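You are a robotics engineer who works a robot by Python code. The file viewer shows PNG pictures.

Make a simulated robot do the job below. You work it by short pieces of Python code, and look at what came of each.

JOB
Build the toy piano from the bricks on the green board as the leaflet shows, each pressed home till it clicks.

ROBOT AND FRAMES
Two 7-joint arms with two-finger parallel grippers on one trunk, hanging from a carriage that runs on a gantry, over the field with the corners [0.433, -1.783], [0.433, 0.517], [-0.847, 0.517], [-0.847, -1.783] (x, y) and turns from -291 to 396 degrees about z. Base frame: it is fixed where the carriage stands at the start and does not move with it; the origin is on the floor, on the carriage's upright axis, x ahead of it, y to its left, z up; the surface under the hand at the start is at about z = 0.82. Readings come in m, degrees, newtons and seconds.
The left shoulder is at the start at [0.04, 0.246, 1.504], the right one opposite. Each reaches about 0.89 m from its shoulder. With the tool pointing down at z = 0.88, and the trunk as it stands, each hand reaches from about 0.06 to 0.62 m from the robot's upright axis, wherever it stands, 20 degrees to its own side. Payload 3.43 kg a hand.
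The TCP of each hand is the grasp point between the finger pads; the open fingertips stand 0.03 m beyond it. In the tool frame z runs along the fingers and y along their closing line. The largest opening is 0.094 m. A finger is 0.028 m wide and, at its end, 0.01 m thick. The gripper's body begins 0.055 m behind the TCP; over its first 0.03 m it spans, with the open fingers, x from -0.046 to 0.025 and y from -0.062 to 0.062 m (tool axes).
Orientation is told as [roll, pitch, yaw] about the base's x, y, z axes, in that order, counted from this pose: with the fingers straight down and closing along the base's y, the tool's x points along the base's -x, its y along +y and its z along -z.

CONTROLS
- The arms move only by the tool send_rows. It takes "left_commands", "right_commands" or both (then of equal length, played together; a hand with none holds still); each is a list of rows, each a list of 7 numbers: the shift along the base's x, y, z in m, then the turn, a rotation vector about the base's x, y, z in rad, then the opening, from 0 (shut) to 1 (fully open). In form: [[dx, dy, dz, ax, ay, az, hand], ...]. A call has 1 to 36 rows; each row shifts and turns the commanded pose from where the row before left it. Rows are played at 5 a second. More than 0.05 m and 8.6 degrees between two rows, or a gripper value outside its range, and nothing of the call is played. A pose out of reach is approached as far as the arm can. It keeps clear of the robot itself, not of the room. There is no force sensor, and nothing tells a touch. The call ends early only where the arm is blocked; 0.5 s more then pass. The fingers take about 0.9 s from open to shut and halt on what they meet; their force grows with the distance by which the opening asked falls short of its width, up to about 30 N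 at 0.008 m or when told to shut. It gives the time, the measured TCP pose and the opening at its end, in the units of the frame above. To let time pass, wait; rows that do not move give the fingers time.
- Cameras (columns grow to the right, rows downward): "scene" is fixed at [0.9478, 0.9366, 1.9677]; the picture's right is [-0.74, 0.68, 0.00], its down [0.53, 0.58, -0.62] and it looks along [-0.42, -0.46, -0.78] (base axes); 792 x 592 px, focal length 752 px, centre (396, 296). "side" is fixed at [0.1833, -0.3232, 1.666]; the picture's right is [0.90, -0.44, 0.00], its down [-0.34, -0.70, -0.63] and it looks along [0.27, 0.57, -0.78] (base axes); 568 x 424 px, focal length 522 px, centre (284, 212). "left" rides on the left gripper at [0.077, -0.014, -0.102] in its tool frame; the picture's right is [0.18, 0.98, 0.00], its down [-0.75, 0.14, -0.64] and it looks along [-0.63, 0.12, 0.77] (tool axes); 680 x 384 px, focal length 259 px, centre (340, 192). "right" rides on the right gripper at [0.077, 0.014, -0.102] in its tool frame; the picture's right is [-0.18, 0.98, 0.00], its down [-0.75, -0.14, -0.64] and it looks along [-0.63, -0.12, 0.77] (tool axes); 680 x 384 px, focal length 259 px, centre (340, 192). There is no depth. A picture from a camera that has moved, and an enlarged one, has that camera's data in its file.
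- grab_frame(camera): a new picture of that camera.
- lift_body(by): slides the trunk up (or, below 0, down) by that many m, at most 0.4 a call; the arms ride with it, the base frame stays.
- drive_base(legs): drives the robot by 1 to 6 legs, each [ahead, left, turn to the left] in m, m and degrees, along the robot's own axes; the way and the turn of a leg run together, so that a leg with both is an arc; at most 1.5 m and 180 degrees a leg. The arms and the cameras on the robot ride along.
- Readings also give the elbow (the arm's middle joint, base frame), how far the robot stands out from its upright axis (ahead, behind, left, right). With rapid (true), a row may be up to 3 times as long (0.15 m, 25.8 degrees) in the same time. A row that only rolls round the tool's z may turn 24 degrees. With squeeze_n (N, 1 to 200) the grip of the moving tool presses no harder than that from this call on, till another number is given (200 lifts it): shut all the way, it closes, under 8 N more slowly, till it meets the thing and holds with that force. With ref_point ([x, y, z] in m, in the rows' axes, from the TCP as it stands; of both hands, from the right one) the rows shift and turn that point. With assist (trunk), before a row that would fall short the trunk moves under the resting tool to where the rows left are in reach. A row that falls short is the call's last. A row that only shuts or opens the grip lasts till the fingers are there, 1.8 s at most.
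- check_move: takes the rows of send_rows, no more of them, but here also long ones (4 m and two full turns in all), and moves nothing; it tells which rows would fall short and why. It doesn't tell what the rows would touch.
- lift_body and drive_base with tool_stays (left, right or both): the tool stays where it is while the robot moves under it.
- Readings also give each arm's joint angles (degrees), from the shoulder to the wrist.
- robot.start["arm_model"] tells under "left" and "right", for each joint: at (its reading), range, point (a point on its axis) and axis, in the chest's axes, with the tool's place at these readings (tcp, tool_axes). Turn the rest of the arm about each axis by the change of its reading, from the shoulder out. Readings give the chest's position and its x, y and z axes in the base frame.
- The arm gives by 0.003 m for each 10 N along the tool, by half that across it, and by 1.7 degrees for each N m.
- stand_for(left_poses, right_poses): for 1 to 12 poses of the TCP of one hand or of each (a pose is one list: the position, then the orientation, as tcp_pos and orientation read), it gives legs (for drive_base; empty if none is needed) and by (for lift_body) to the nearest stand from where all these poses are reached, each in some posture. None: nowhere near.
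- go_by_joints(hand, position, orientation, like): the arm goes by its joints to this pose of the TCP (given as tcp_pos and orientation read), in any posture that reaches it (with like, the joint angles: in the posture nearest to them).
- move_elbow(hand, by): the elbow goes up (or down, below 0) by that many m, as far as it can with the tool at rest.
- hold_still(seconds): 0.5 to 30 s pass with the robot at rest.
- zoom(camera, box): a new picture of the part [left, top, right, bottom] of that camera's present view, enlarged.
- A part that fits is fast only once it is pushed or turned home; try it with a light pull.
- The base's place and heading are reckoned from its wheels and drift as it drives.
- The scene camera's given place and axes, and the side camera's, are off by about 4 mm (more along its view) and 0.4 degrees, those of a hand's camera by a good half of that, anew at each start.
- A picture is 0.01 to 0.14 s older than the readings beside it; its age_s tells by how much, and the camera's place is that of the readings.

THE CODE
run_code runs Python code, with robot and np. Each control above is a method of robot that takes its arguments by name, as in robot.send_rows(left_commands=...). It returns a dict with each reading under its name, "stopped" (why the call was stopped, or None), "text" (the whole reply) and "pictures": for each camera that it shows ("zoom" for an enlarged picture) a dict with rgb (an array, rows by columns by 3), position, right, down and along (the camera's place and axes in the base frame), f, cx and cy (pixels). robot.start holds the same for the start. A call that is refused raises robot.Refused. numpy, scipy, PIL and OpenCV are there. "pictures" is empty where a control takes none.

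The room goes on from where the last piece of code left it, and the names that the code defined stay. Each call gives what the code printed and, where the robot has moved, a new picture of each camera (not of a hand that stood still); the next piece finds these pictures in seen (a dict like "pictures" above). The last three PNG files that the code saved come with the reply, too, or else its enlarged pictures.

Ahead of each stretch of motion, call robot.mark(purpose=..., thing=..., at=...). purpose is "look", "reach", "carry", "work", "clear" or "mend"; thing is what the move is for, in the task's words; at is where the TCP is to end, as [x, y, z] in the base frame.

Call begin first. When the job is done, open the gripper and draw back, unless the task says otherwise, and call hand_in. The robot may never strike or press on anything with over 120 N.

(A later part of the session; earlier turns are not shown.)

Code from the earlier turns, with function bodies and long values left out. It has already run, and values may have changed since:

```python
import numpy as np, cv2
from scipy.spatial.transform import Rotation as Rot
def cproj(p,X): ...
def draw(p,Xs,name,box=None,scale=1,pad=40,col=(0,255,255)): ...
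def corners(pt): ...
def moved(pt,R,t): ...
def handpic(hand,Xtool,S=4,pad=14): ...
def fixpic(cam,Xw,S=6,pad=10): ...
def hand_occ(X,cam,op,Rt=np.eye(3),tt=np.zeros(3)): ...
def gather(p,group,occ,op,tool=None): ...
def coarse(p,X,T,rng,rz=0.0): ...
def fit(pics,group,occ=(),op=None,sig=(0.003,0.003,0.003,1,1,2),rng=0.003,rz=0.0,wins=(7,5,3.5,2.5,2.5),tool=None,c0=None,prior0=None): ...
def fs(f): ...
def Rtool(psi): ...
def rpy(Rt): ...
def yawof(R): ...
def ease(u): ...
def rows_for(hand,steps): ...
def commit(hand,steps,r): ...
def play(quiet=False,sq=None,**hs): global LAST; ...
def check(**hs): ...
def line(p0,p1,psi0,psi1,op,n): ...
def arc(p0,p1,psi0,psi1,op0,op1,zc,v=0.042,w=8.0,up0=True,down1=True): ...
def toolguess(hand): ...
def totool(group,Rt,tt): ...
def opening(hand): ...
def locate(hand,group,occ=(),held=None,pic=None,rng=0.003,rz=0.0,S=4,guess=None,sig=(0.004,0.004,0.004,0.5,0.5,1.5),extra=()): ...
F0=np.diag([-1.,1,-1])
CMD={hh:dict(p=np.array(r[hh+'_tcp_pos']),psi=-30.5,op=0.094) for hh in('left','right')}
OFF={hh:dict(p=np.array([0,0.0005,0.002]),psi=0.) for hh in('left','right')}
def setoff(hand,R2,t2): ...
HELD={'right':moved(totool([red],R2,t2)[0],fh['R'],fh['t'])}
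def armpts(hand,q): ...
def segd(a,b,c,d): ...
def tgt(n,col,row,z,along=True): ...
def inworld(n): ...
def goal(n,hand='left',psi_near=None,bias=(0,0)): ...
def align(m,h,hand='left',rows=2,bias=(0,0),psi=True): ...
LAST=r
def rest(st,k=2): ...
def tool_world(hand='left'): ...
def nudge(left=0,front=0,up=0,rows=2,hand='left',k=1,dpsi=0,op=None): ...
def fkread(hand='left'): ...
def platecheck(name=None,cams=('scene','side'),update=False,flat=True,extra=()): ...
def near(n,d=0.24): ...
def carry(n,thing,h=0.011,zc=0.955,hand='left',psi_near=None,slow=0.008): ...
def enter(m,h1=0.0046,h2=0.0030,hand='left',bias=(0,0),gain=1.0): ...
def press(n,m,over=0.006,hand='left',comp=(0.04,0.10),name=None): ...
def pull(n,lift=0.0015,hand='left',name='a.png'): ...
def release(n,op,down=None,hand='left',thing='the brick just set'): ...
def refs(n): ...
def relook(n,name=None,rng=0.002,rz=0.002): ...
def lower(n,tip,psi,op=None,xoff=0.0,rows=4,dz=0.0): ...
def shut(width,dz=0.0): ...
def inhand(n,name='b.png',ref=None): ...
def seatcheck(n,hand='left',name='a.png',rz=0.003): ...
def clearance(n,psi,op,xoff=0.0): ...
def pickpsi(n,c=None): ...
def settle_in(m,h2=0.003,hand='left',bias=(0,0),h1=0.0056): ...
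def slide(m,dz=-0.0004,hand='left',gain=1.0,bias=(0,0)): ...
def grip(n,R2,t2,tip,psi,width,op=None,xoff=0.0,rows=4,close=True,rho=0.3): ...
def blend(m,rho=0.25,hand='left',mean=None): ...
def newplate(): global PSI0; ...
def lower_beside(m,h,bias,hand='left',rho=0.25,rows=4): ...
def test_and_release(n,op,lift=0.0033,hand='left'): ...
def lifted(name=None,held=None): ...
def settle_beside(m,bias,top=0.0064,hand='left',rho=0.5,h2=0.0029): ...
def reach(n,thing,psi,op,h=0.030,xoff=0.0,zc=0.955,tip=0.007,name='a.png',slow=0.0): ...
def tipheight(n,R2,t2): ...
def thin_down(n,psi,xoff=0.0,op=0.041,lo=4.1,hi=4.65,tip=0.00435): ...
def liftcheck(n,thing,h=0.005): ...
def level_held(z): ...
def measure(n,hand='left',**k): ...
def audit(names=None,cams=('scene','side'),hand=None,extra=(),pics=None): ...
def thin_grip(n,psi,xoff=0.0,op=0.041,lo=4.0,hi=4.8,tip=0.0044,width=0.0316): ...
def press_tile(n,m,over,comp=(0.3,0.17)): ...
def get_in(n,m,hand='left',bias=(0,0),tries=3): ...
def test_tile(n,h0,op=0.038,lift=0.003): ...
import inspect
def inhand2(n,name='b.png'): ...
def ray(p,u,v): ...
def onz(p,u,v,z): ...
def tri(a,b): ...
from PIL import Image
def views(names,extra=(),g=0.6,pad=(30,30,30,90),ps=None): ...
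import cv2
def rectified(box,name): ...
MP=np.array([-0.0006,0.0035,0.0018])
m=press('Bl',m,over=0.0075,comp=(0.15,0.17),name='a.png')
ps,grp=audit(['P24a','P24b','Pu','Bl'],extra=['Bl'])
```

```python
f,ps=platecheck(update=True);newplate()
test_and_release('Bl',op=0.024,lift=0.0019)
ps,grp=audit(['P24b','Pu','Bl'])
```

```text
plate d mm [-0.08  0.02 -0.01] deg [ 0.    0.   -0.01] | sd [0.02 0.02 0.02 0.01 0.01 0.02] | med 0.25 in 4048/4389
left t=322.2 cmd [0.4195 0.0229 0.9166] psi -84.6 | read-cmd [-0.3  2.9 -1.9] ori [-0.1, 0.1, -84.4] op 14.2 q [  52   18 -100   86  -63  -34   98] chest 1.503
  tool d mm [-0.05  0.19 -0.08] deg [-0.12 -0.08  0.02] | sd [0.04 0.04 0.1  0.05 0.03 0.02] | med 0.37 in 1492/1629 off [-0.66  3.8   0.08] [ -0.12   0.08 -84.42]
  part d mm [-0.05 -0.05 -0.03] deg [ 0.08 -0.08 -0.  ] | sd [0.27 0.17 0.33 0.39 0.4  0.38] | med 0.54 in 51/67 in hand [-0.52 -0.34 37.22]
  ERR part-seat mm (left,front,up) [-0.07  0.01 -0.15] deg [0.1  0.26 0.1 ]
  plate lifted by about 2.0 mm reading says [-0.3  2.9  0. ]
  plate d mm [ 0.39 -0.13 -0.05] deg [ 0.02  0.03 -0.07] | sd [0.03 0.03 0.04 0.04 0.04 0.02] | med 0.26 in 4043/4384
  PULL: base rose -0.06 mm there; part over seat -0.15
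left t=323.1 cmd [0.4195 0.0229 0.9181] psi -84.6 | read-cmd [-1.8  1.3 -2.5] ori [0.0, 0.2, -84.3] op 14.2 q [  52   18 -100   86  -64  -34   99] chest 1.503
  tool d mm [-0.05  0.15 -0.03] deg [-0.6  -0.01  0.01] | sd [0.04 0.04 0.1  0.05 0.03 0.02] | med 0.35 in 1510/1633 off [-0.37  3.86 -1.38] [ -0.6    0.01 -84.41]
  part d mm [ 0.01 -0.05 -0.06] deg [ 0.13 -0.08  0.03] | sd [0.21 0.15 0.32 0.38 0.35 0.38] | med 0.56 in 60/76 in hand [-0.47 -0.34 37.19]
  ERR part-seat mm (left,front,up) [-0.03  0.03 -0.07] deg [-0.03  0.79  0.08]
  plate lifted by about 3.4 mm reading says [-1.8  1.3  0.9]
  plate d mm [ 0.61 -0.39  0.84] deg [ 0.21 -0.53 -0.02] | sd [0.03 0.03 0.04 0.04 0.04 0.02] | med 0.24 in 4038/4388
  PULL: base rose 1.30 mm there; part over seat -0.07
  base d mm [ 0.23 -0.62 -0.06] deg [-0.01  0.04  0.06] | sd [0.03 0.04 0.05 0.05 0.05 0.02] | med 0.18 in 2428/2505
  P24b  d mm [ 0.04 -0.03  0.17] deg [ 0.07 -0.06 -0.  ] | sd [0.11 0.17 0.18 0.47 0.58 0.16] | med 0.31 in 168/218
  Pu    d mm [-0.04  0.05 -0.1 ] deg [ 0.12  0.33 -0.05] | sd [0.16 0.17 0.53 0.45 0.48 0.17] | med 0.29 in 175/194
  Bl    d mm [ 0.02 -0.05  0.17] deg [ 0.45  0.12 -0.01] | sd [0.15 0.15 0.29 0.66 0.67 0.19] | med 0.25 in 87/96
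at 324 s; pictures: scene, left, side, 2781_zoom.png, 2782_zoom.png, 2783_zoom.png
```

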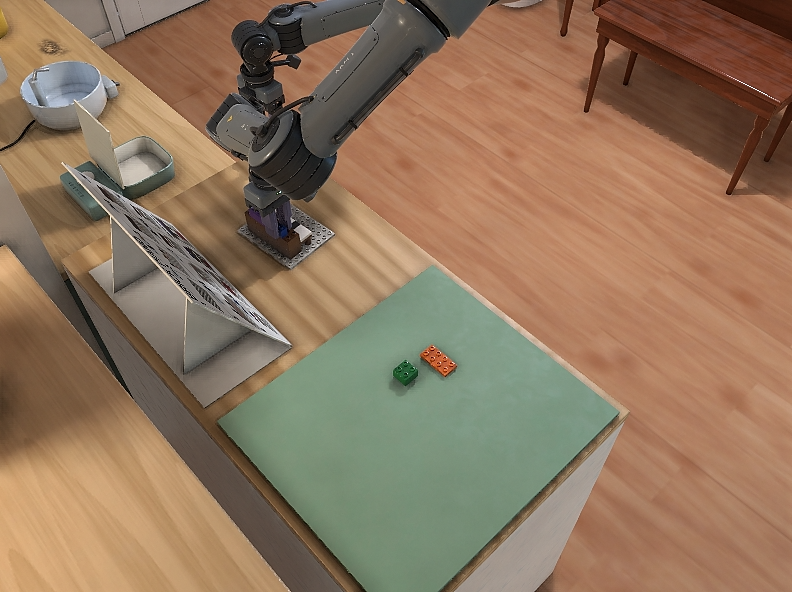

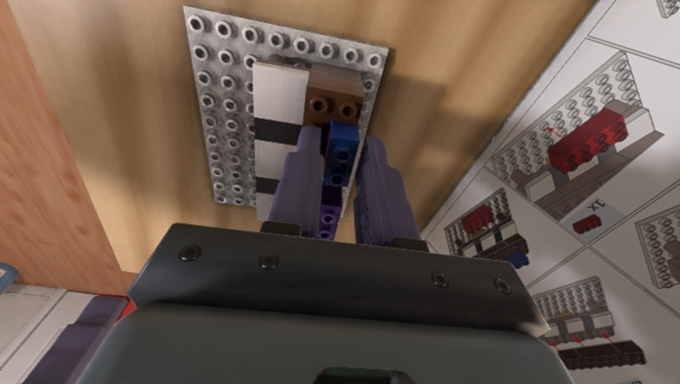

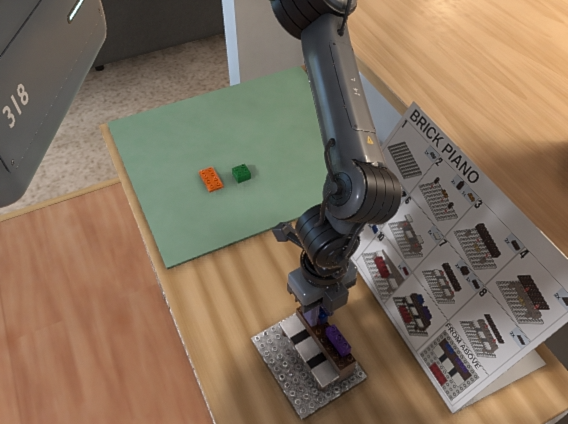

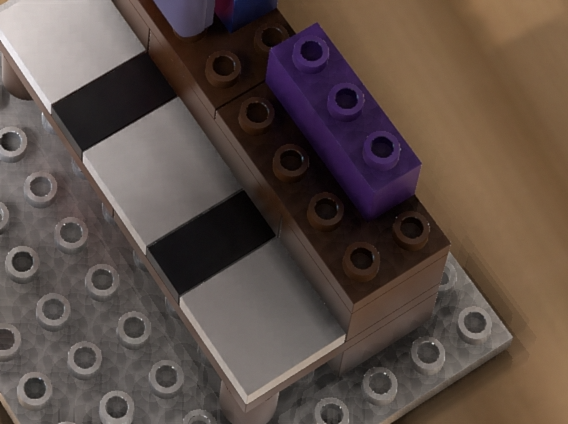

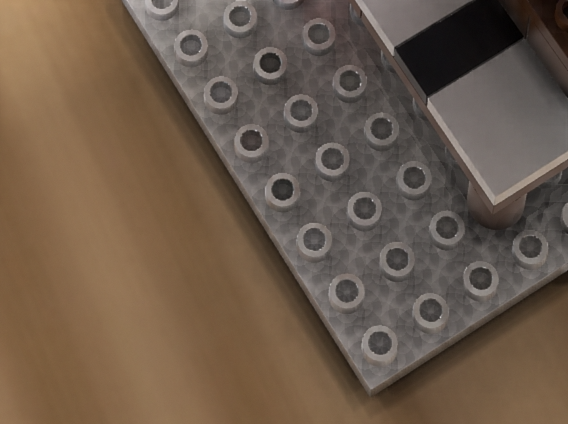

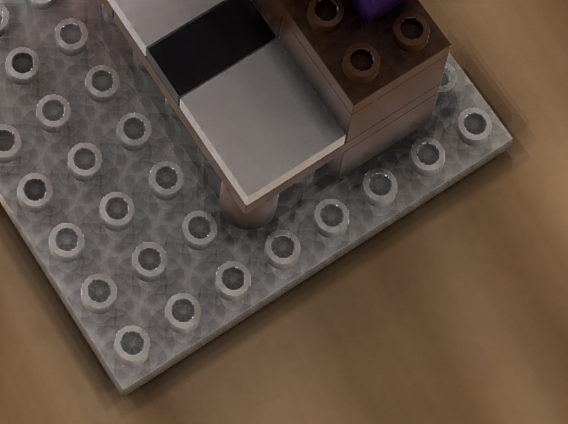

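```python
f,ps=platecheck(update=True);newplate()
def zoomon(cam,X,g=0.6,pad=4,k=2):
    p=robot.grab_frame(camera=cam)['pictures'][cam];u=cproj(p,X) if False else None
    d=X-np.array(p['position']);uu=np.c_[d@np.array(p['right']),d@np.array(p['down'])]/(d@np.array(p['along']))[:,None]*p['f']+[p['cx'],p['cy']]
    Hh,Ww=p['rgb'].shape[:2];b=[max(0,uu[:,0].min()-pad),max(0,uu[:,1].min()-pad),min(Ww,uu[:,0].max()+pad),min(Hh,uu[:,1].max()+pad)]
    print(cam,np.round(b))
    z=robot.zoom(camera=cam,box=[int(b[0]),int(b[1]),int(b[2])+1,int(b[3])+1])['pictures']['zoom']['rgb']
    return cv2.resize(np.clip((z/255.)**g*255,0,255).astype(np.uint8),None,fx=k,fy=k,interpolation=cv2.INTER_CUBIC)
X=np.vstack([corners(inworld(k)) for k in('K1','K2','W1','W2','W3')])
Image.fromarray(zoomon('side',X,g=0.8,k=2.5)).save('v0.png')
try:
    Image.fromarray(zoomon('right',X,g=0.8,pad=15)).save('v1.png')
except Exception as e: print(e)
Image.fromarray(robot.grab_frame(camera='right')['pictures']['right']['rgb']).save('v2.png')
```

```text
plate d mm [ 0.26 -0.63 -0.01] deg [0.   0.   0.05] | sd [0.02 0.02 0.02 0.01 0.01 0.02] | med 0.25 in 4088/4434
side [277. 307. 345. 390.]
right [502. 197. 680. 276.]
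681 is not a number from 0 to 680
at 324 s; pictures: v0.png, v2.png
```

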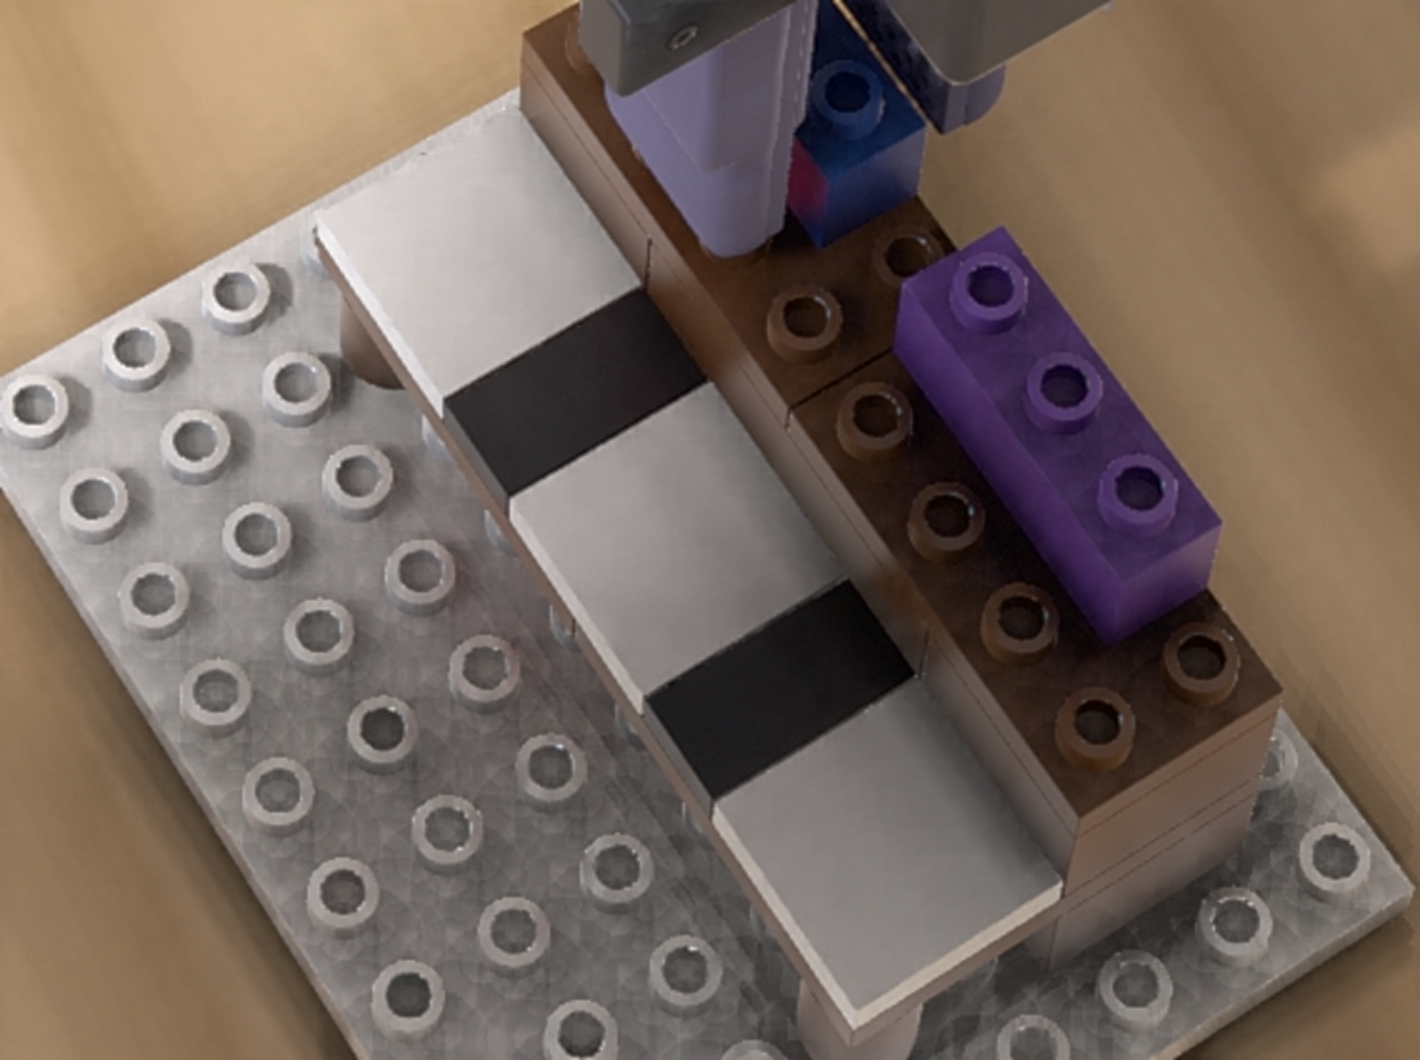

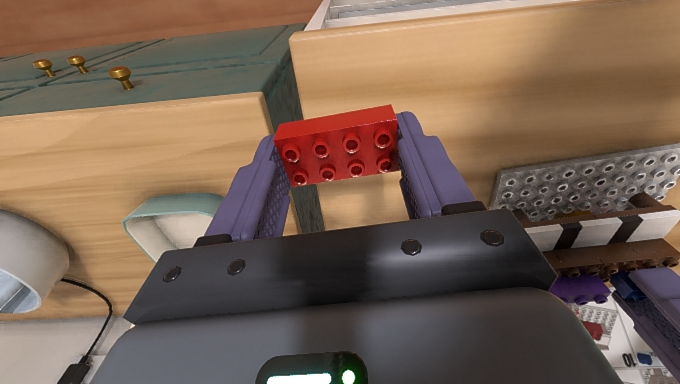

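```python
for fn in ('lifted','platecheck','audit'):
    src=inspect.getsource(globals()[fn]) if fn+'_src' not in globals() else globals()[fn+'_src']
    globals()[fn+'_src']=src
    exec(src.replace("opening('left')","opening(ACT)").replace("toolguess('left')","toolguess(ACT)"),globals())
ACT='left'
print(HELD['right']['t']*1000,Rot.from_matrix(F0@HELD['right']['R']).as_euler('xyz',degrees=True))
H=HELD['right'];pic=handpic('right',corners(H))
fh=fit(pic,[H],op=opening('right'),rng=0.001,rz=0.001,sig=(0.001,0.001,0.0005,1,1,1));print('  part',fs(fh));draw(pic,fh['X'][0],'b.png',pad=80,scale=1.5)
print(LAST['right_tcp_pos'],LAST['right_orientation'] if 'right_orientation' in LAST else [k for k in LAST])
psi,t=goal('Red','right',5.3);print(psi,t)
cl=CMD['left'];cr=CMD['right']
L=arc(cl['p'],np.array([0.33,0.35,1.0]),cl['psi'],-70,cl['op'],0.09,1.0,down1=False)
offr=np.array([0.0022,0.0020,0.0030])
e=t+[0,0,0.013]-offr
Rr=arc(cr['p'],e+[0,0,0.008],cr['psi'],psi,cr['op'],cr['op'],0.916,up0=False)
Rr=[(cr['p'],cr['psi'],cr['op'])]*2+Rr+[(e+[0,0,0.008*k],psi,cr['op']) for k in(0.55,0.25,0.08,0,0)]
n=max(len(L),len(Rr));L=L+[L[-1]]*(n-len(L));Rr=Rr+[Rr[-1]]*(n-len(Rr))
for a,b in zip(L,Rr): print(a[0].round(3),round(a[1],1),round(a[2],3),'|',b[0].round(3),round(b[1],1),'dist',np.linalg.norm(a[0]-b[0]).round(3))
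print(check(left=L,right=Rr)['text'])
```

```text
[ 0.7226 -0.1916 36.5596] [ 0.1209 -0.0215 90.0606]
  part d mm [-0.08 -0.08  0.05] deg [ 0.13 -0.2   0.13] | sd [0.1  0.11 0.16 0.29 0.18 0.17] | med 0.35 in 298/327
[0.2503, -0.237, 0.9146] [0.1, 0.1, 5.2]
5.7135335314678315 [ 0.3351 -0.0147  0.8649]
[0.42  0.023 0.932] -84.6 0.024 | [ 0.25  -0.24   0.915] 5.3 dist 0.313
[0.419 0.023 0.963] -84.6 0.024 | [ 0.25  -0.24   0.915] 5.3 dist 0.317
[0.414 0.044 0.995] -83.7 0.03 | [ 0.255 -0.227  0.916] 5.3 dist 0.324
[0.403 0.082 1.   ] -82.0 0.045 | [ 0.265 -0.2    0.916] 5.4 dist 0.326
[0.393 0.121 1.   ] -80.2 0.061 | [ 0.278 -0.165  0.916] 5.4 dist 0.32
[0.382 0.16  1.   ] -78.5 0.077 | [ 0.291 -0.131  0.916] 5.5 dist 0.316
[0.371 0.199 1.   ] -76.7 0.09 | [ 0.304 -0.096  0.916] 5.6 dist 0.314
[0.361 0.238 1.   ] -75.0 0.09 | [ 0.317 -0.061  0.916] 5.6 dist 0.314
[0.35  0.277 1.   ] -73.3 0.09 | [ 0.328 -0.029  0.911] 5.7 dist 0.319
[0.34  0.314 1.   ] -71.6 0.09 | [ 0.333 -0.017  0.895] 5.7 dist 0.347
[0.333 0.338 1.   ] -70.5 0.09 | [ 0.333 -0.017  0.883] 5.7 dist 0.373
[0.33 0.35 1.  ] -70 0.09 | [ 0.333 -0.017  0.879] 5.7 dist 0.386
[0.33 0.35 1.  ] -70 0.09 | [ 0.333 -0.017  0.877] 5.7 dist 0.387
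[0.33 0.35 1.  ] -70 0.09 | [ 0.333 -0.017  0.876] 5.7 dist 0.387
[0.33 0.35 1.  ] -70 0.09 | [ 0.333 -0.017  0.875] 5.7 dist 0.387
[0.33 0.35 1.  ] -70 0.09 | [ 0.333 -0.017  0.875] 5.7 dist 0.387
every row is in reach
at 324 s; pictures: scene, side, b.png
```

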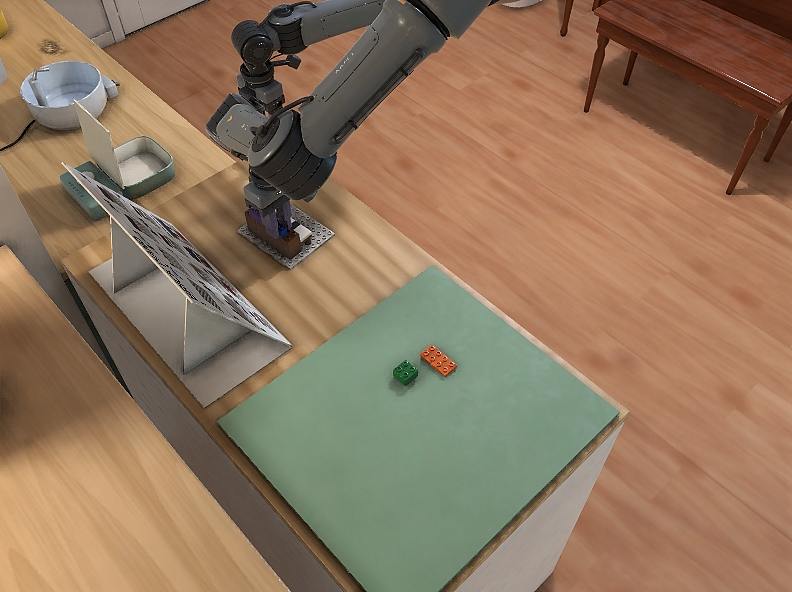

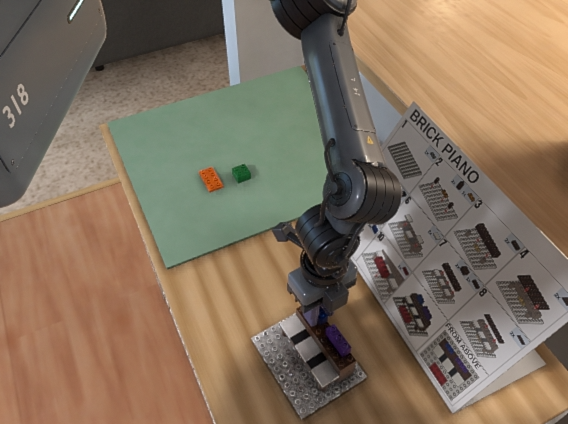

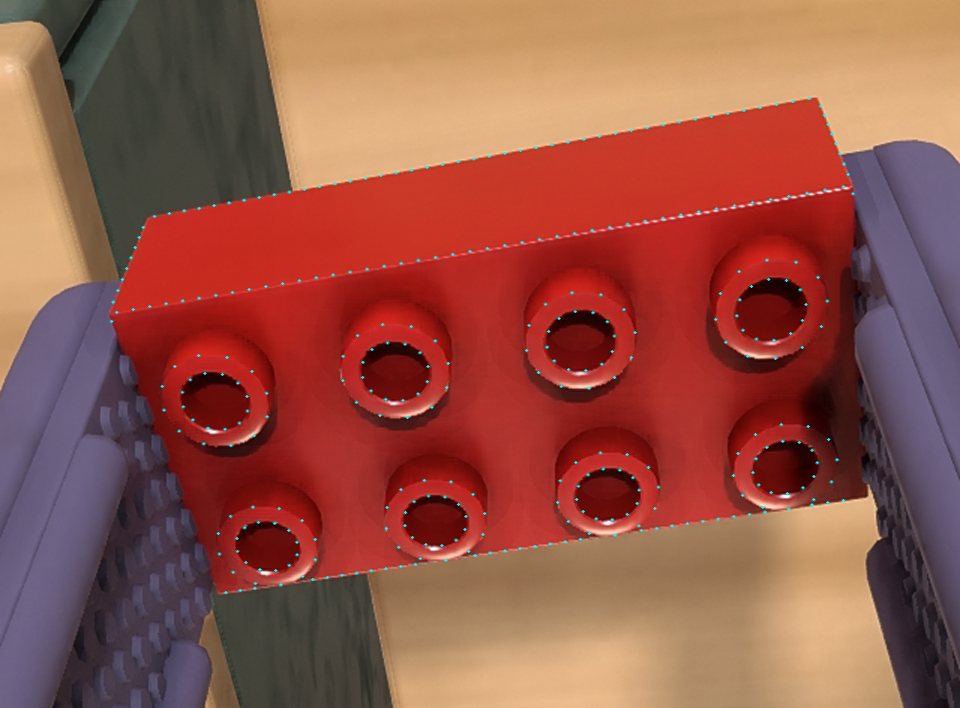

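```python
L=L+[L[-1]];Rr=[Rr[0]]+Rr
assert 'every row is in reach' in check(left=L,right=Rr)['text']
robot.mark(purpose='carry',thing='red 2x4 brick, step 10 (left hand draws back)',at=list(map(float,t)))
play(left=L,right=Rr)
ACT='right';OFF['right']=dict(p=offr.copy(),psi=0.0)
f,ps=platecheck(update=True,extra=[moved(inworld('Red'),np.eye(3),np.array([0,0,0.013]))]);newplate()
m=measure('Red','right',update=True,rng=0.004,rz=0.003)
```

```text
left t=327.6 cmd [0.33 0.35 1.  ] psi -70.0 | read-cmd [-0.2  1.6  0.6] ori [0.3, 0.0, -69.9] op 90.1 q [  48   76 -125  136  -22  -53   77] chest 1.503
right t=327.6 cmd [ 0.3329 -0.0167  0.8749] psi 5.7 | read-cmd [ 1.3  2.4 -0. ] ori [-0.2, 0.0, 5.7] op 62.7 q [ -6   6 -43  87   0 -79   8] chest 1.503
  plate d mm [ 0.01 -0.02  0.  ] deg [ 0.   -0.   -0.01] | sd [0.02 0.03 0.02 0.01 0.01 0.02] | med 0.27 in 3429/3877
  tool d mm [-1.11 -0.85 -0.54] deg [-0.08 -0.16 -0.07] | sd [0.06 0.06 0.08 0.08 0.16 0.05] | med 0.31 in 654/726 off [1.09 2.79 2.46] [-0.08  0.16  5.65]
  part d mm [-0.13 -0.03  0.11] deg [-0.03 -0.07  0.06] | sd [0.1  0.1  0.16 0.27 0.19 0.16] | med 0.52 in 277/327 in hand [ 0.59 -0.22 36.67]
  ERR part-seat mm (left,front,up) [ 0.83  1.   12.35] deg [-0.05  0.21 -0.12]
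at 328 s; pictures: scene, right, left, side, a.png
```

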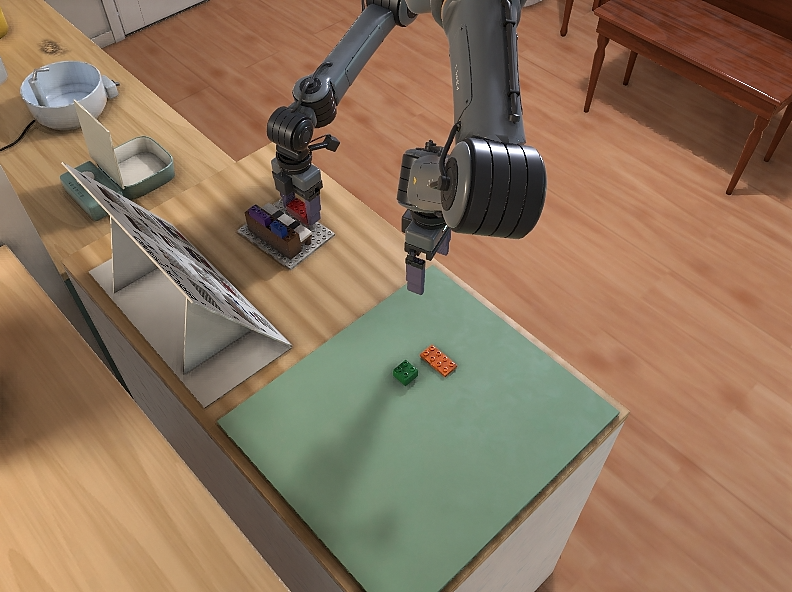

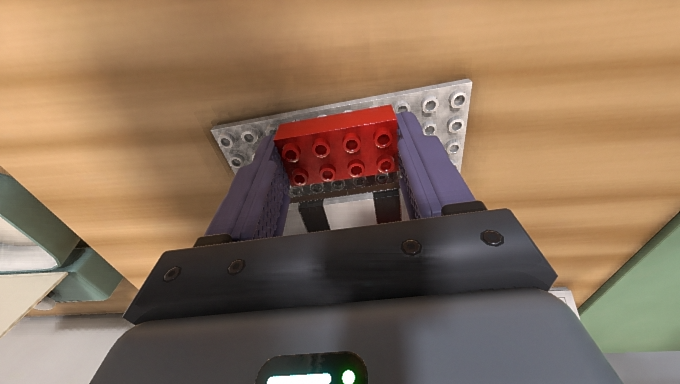

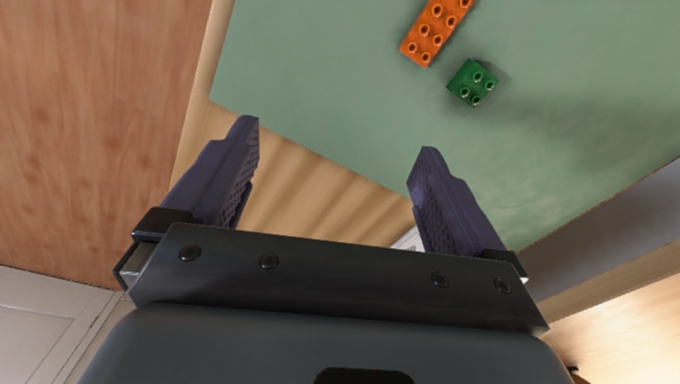

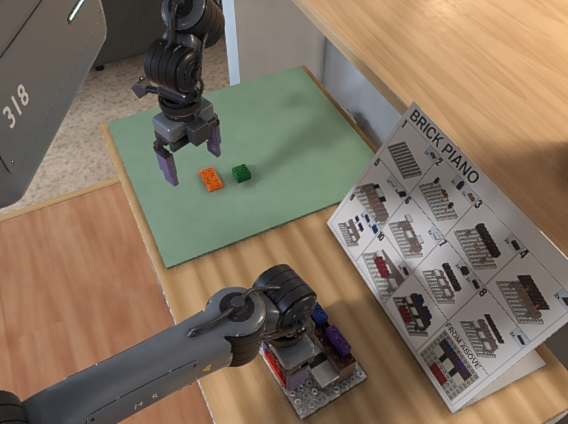

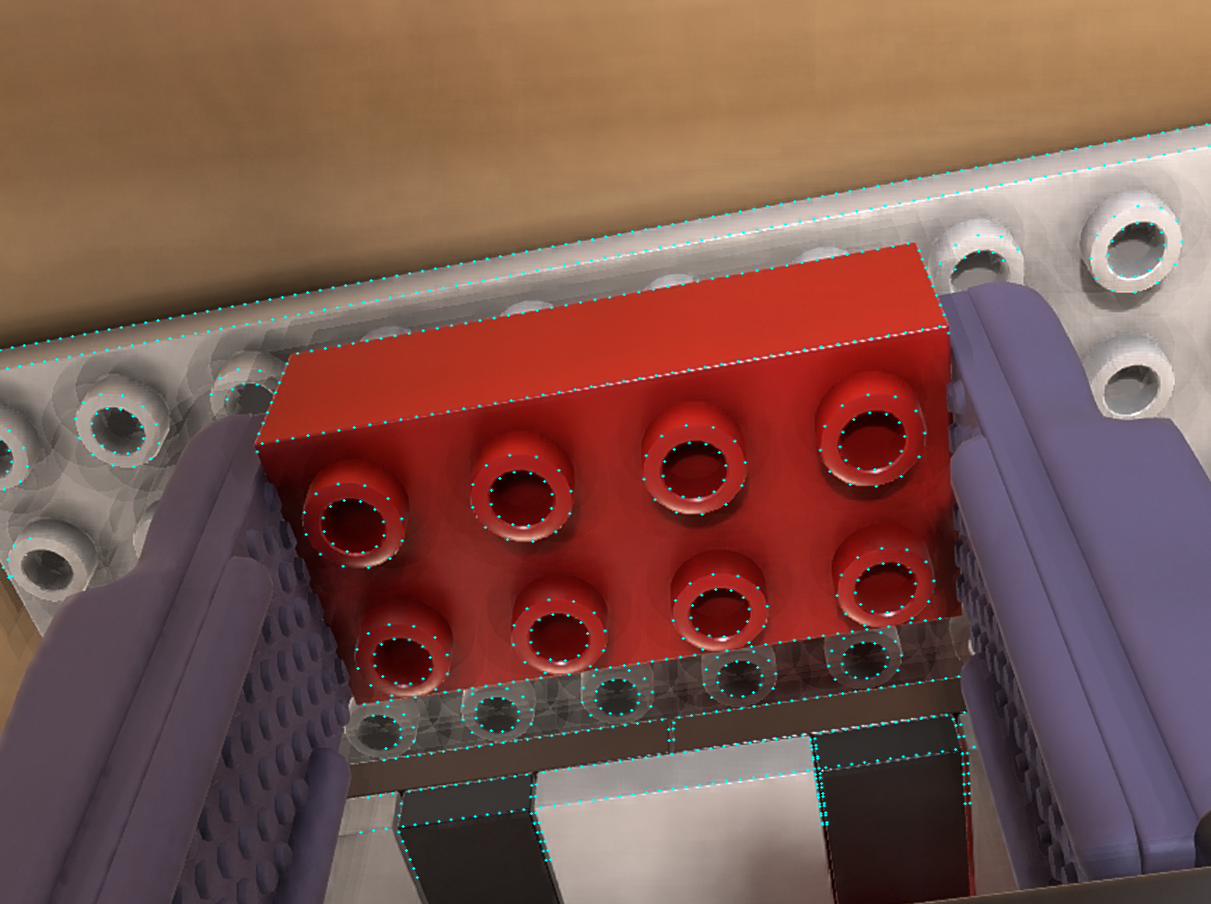

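```python
robot.mark(purpose='work',thing='press the red 2x4 brick home, step 10',at=list(map(float,goal('Red','right',5.3)[1])))
mm=dict(m);mm['ew']=m['ew']-0.3*(OFF['right']['p']-offr)
settle_in(mm,hand='right')
m=measure('Red','right',rng=0.001,rz=0.002,update=False)
m=get_in('Red',m,hand='right')
```

```text
right t=328.9 cmd [ 0.3336 -0.0172  0.8654] psi 5.8 | read-cmd [0.7 0.8 1.3] ori [0.0, 0.1, 5.7] op 62.7 q [ -6   5 -43  86   0 -78   7] chest 1.503
  tool d mm [-0.16  1.2   1.03] deg [-0.01 -0.05 -0.11] | sd [0.04 0.07 0.07 0.09 0.13 0.05] | med 0.28 in 600/679 off [1.08 1.58 3.49] [-0.01  0.05  5.65]
  part d mm [ 0.02 -0.02 -0.06] deg [ 0.06 -0.09  0.02] | sd [0.1  0.1  0.16 0.27 0.18 0.16] | med 0.42 in 290/327 in hand [ 0.62 -0.24 36.61]
  ERR part-seat mm (left,front,up) [-0.9   0.4   3.93] deg [-0.02  0.01 -0.13]
right t=329.8 cmd [ 0.3339 -0.0163  0.8649] psi 6.0 | read-cmd [0.8 1.5 1. ] ori [-0.1, 0.1, 5.6] op 62.7 q [ -5   5 -43  85   0 -78   8] chest 1.503
  tool d mm [ 0.1   0.02 -0.2 ] deg [-0.1  -0.05  0.02] | sd [0.04 0.07 0.07 0.09 0.14 0.05] | med 0.31 in 594/685 off [1.2  1.63 3.29] [-0.1   0.05  5.8 ]
  part d mm [ 0.02 -0.02 -0.08] deg [ 0.06 -0.14  0.01] | sd [0.1  0.1  0.16 0.27 0.18 0.16] | med 0.43 in 295/327 in hand [ 0.61 -0.24 36.6 ]
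  ERR part-seat mm (left,front,up) [-0.02 -0.13  3.24] deg [-0.11 -0.05  0.03]
at 330 s; pictures: scene, right, side, a.png
```

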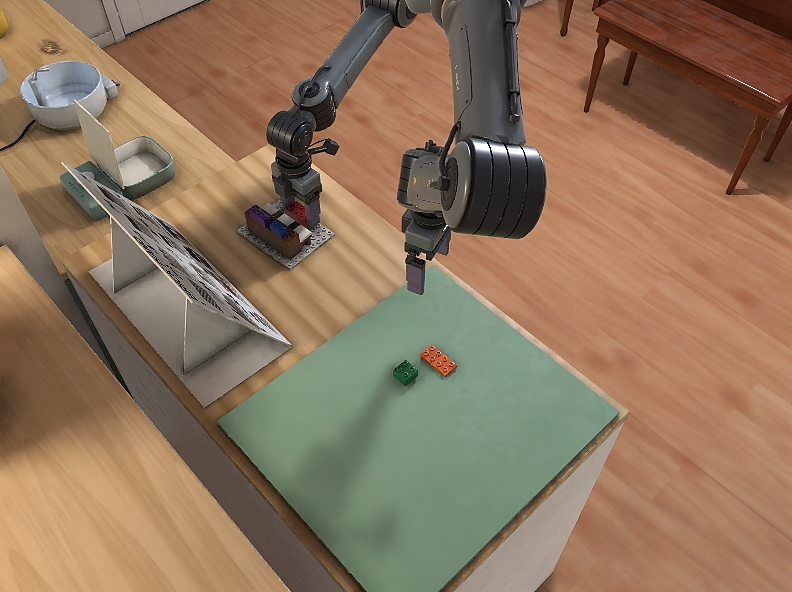

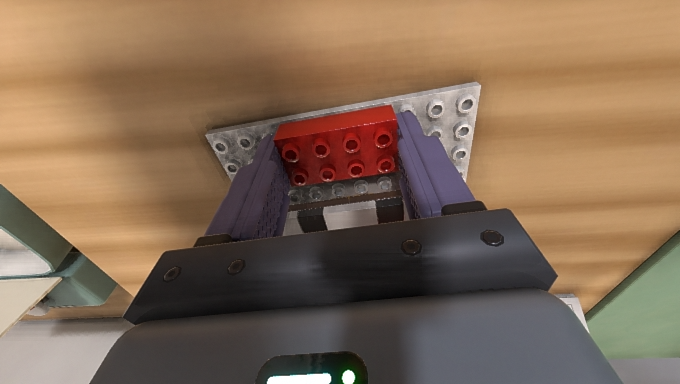

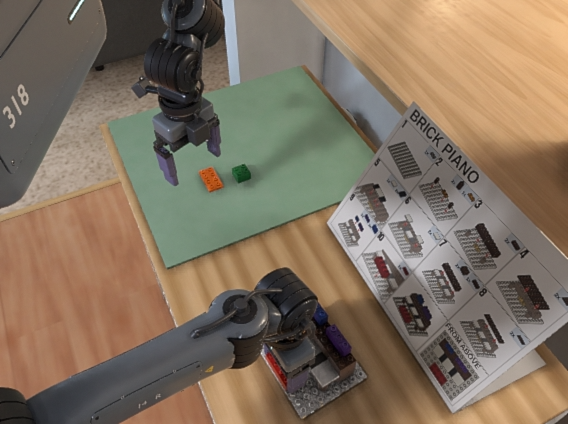

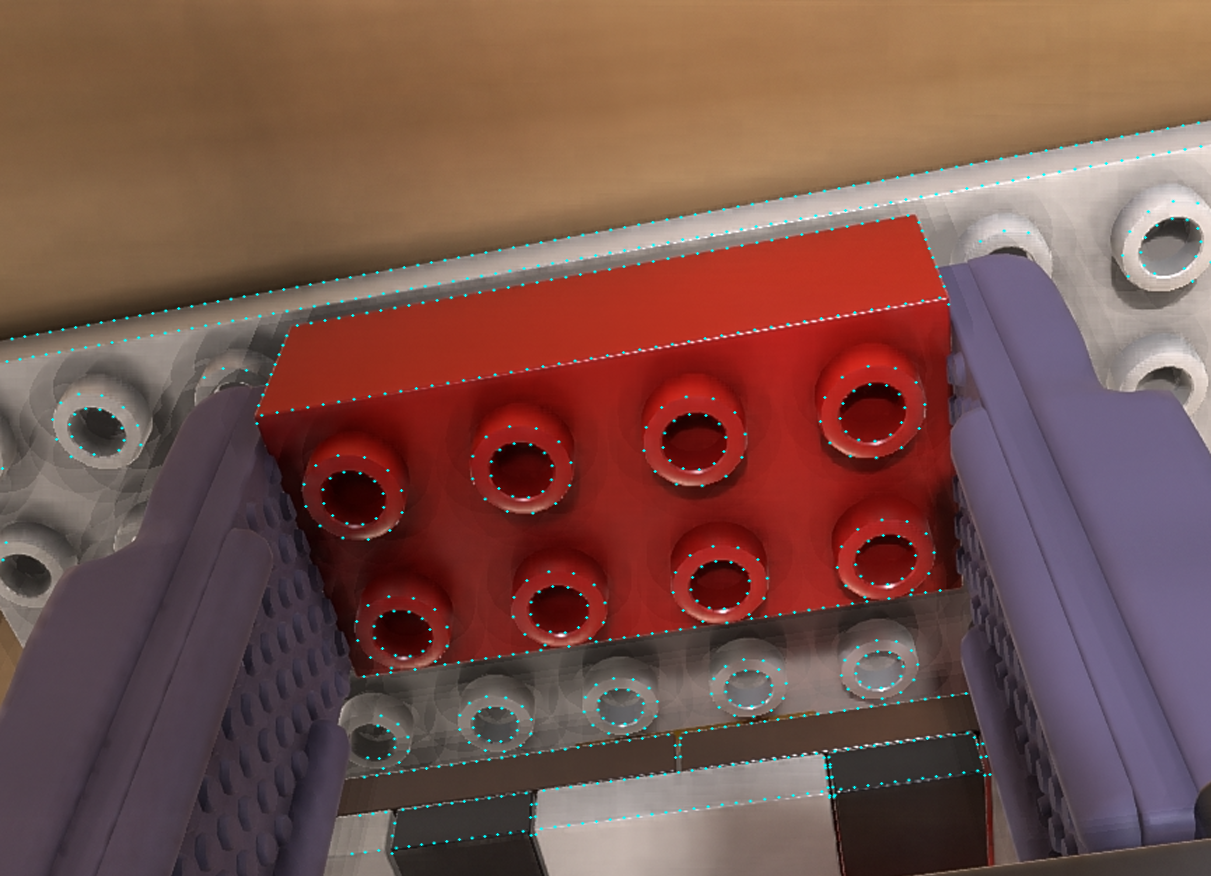

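```python
m=press('Red',m,over=0.0105,hand='right',comp=(-0.02,0.14),name='a.png')
```

```text
right t=331.1 cmd [ 0.3325 -0.0166  0.8512] psi 6.0 | read-cmd [ 2.9  1.5 11.6] ori [-0.1, 0.0, 5.7] op 62.7 q [ -5   5 -43  84   0 -77   8] chest 1.503
  tool d mm [ 0.01  0.11 -0.29] deg [ 0.02 -0.    0.03] | sd [0.04 0.07 0.07 0.1  0.12 0.06] | med 0.23 in 534/596 off [ 2.67  1.86 13.5 ] [0.02 0.   5.83]
  part d mm [ 0.04 -0.   -0.14] deg [ 0.04 -0.11 -0.  ] | sd [0.15 0.09 0.18 0.24 0.23 0.15] | med 0.42 in 258/284 in hand [ 0.64 -0.23 36.53]
  ERR part-seat mm (left,front,up) [-0.06 -0.15 -0.22] deg [ 0.04 -0.05  0.08]
at 331 s; pictures: scene, right, side, a.png
```

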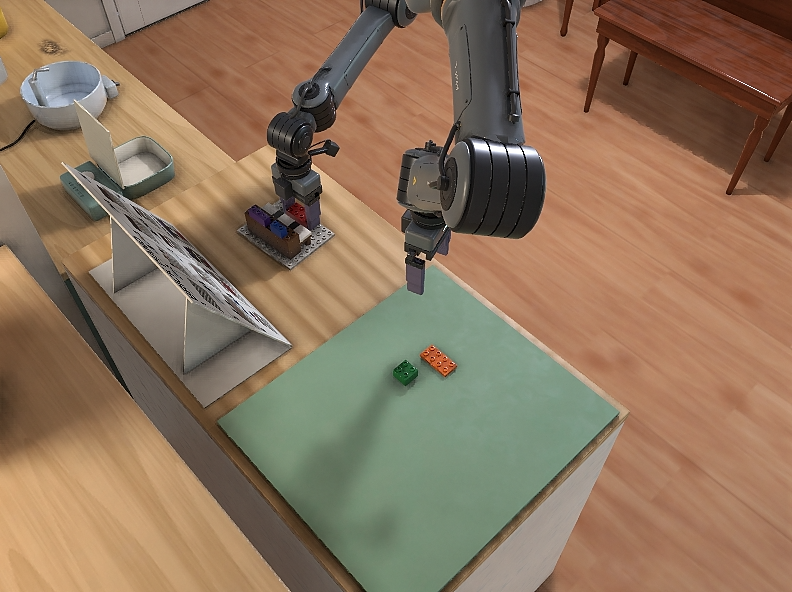

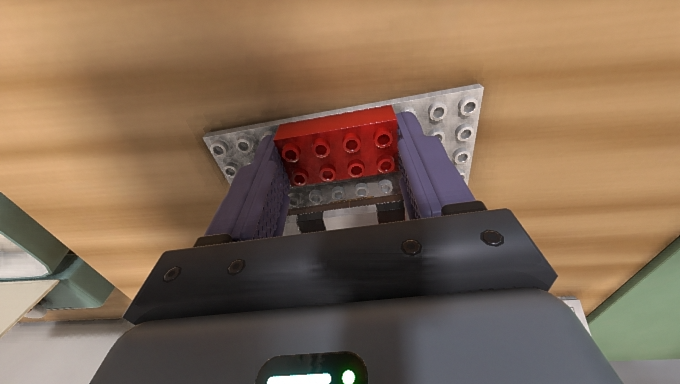

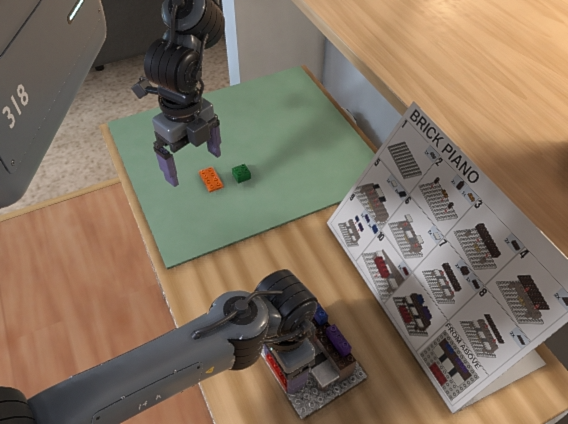

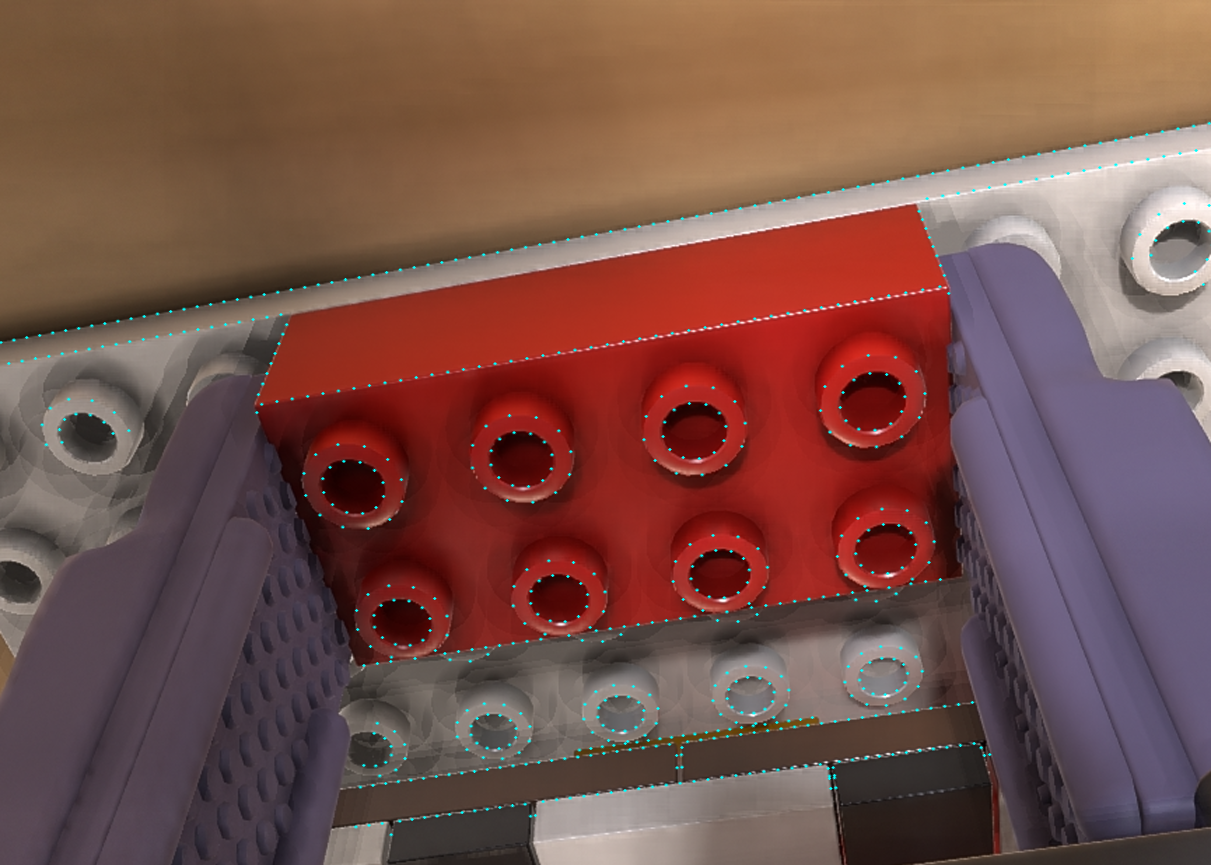

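```python
f,ps=platecheck(update=True,extra=[inworld('Red')]);newplate()
test_and_release('Red',op=0.073,lift=0.0025,hand='right')
z=robot.zoom(camera='right',box=[285,180,415,245])['pictures']['zoom']['rgb']
Image.fromarray(cv2.resize(np.clip((z[::-1,::-1]/255.)**0.6*255,0,255).astype(np.uint8),None,fx=2.2,fy=2.2,interpolation=cv2.INTER_CUBIC)).save('v0.png')
```

```text
plate d mm [ 0.54  0.11 -0.  ] deg [ 0.   -0.   -0.15] | sd [0.02 0.03 0.02 0.01 0.01 0.02] | med 0.27 in 3339/3770
right t=332.0 cmd [ 0.3339 -0.0163  0.8642] psi 6.0 | read-cmd [ 1.8  0.1 -0.2] ori [-0.1, 0.4, 5.6] op 62.7 q [ -5   5 -43  85   0 -78   8] chest 1.502
  tool d mm [ 0.56 -0.09 -0.3 ] deg [ 0.03 -0.07 -0.18] | sd [0.04 0.07 0.08 0.1  0.12 0.06] | med 0.24 in 532/596 off [1.79 1.76 0.48] [0.03 0.07 5.65]
  part d mm [-0.   -0.01 -0.11] deg [ 0.03 -0.14 -0.03] | sd [0.15 0.1  0.17 0.26 0.23 0.17] | med 0.41 in 264/284 in hand [ 0.59 -0.23 36.57]
  ERR part-seat mm (left,front,up) [-0.04 -0.19 -0.28] deg [ 0.04 -0.01  0.07]
  plate lifted by about 2.8 mm reading says [1.8 0.1 2.3]
  plate d mm [-1.21 -0.97  0.25] deg [-0.05  0.14 -0.  ] | sd [0.03 0.04 0.04 0.04 0.04 0.02] | med 0.28 in 3368/3925
  PULL: base rose 0.37 mm there; part over seat -0.28
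at 333 s; pictures: scene, right, side, v0.png
```

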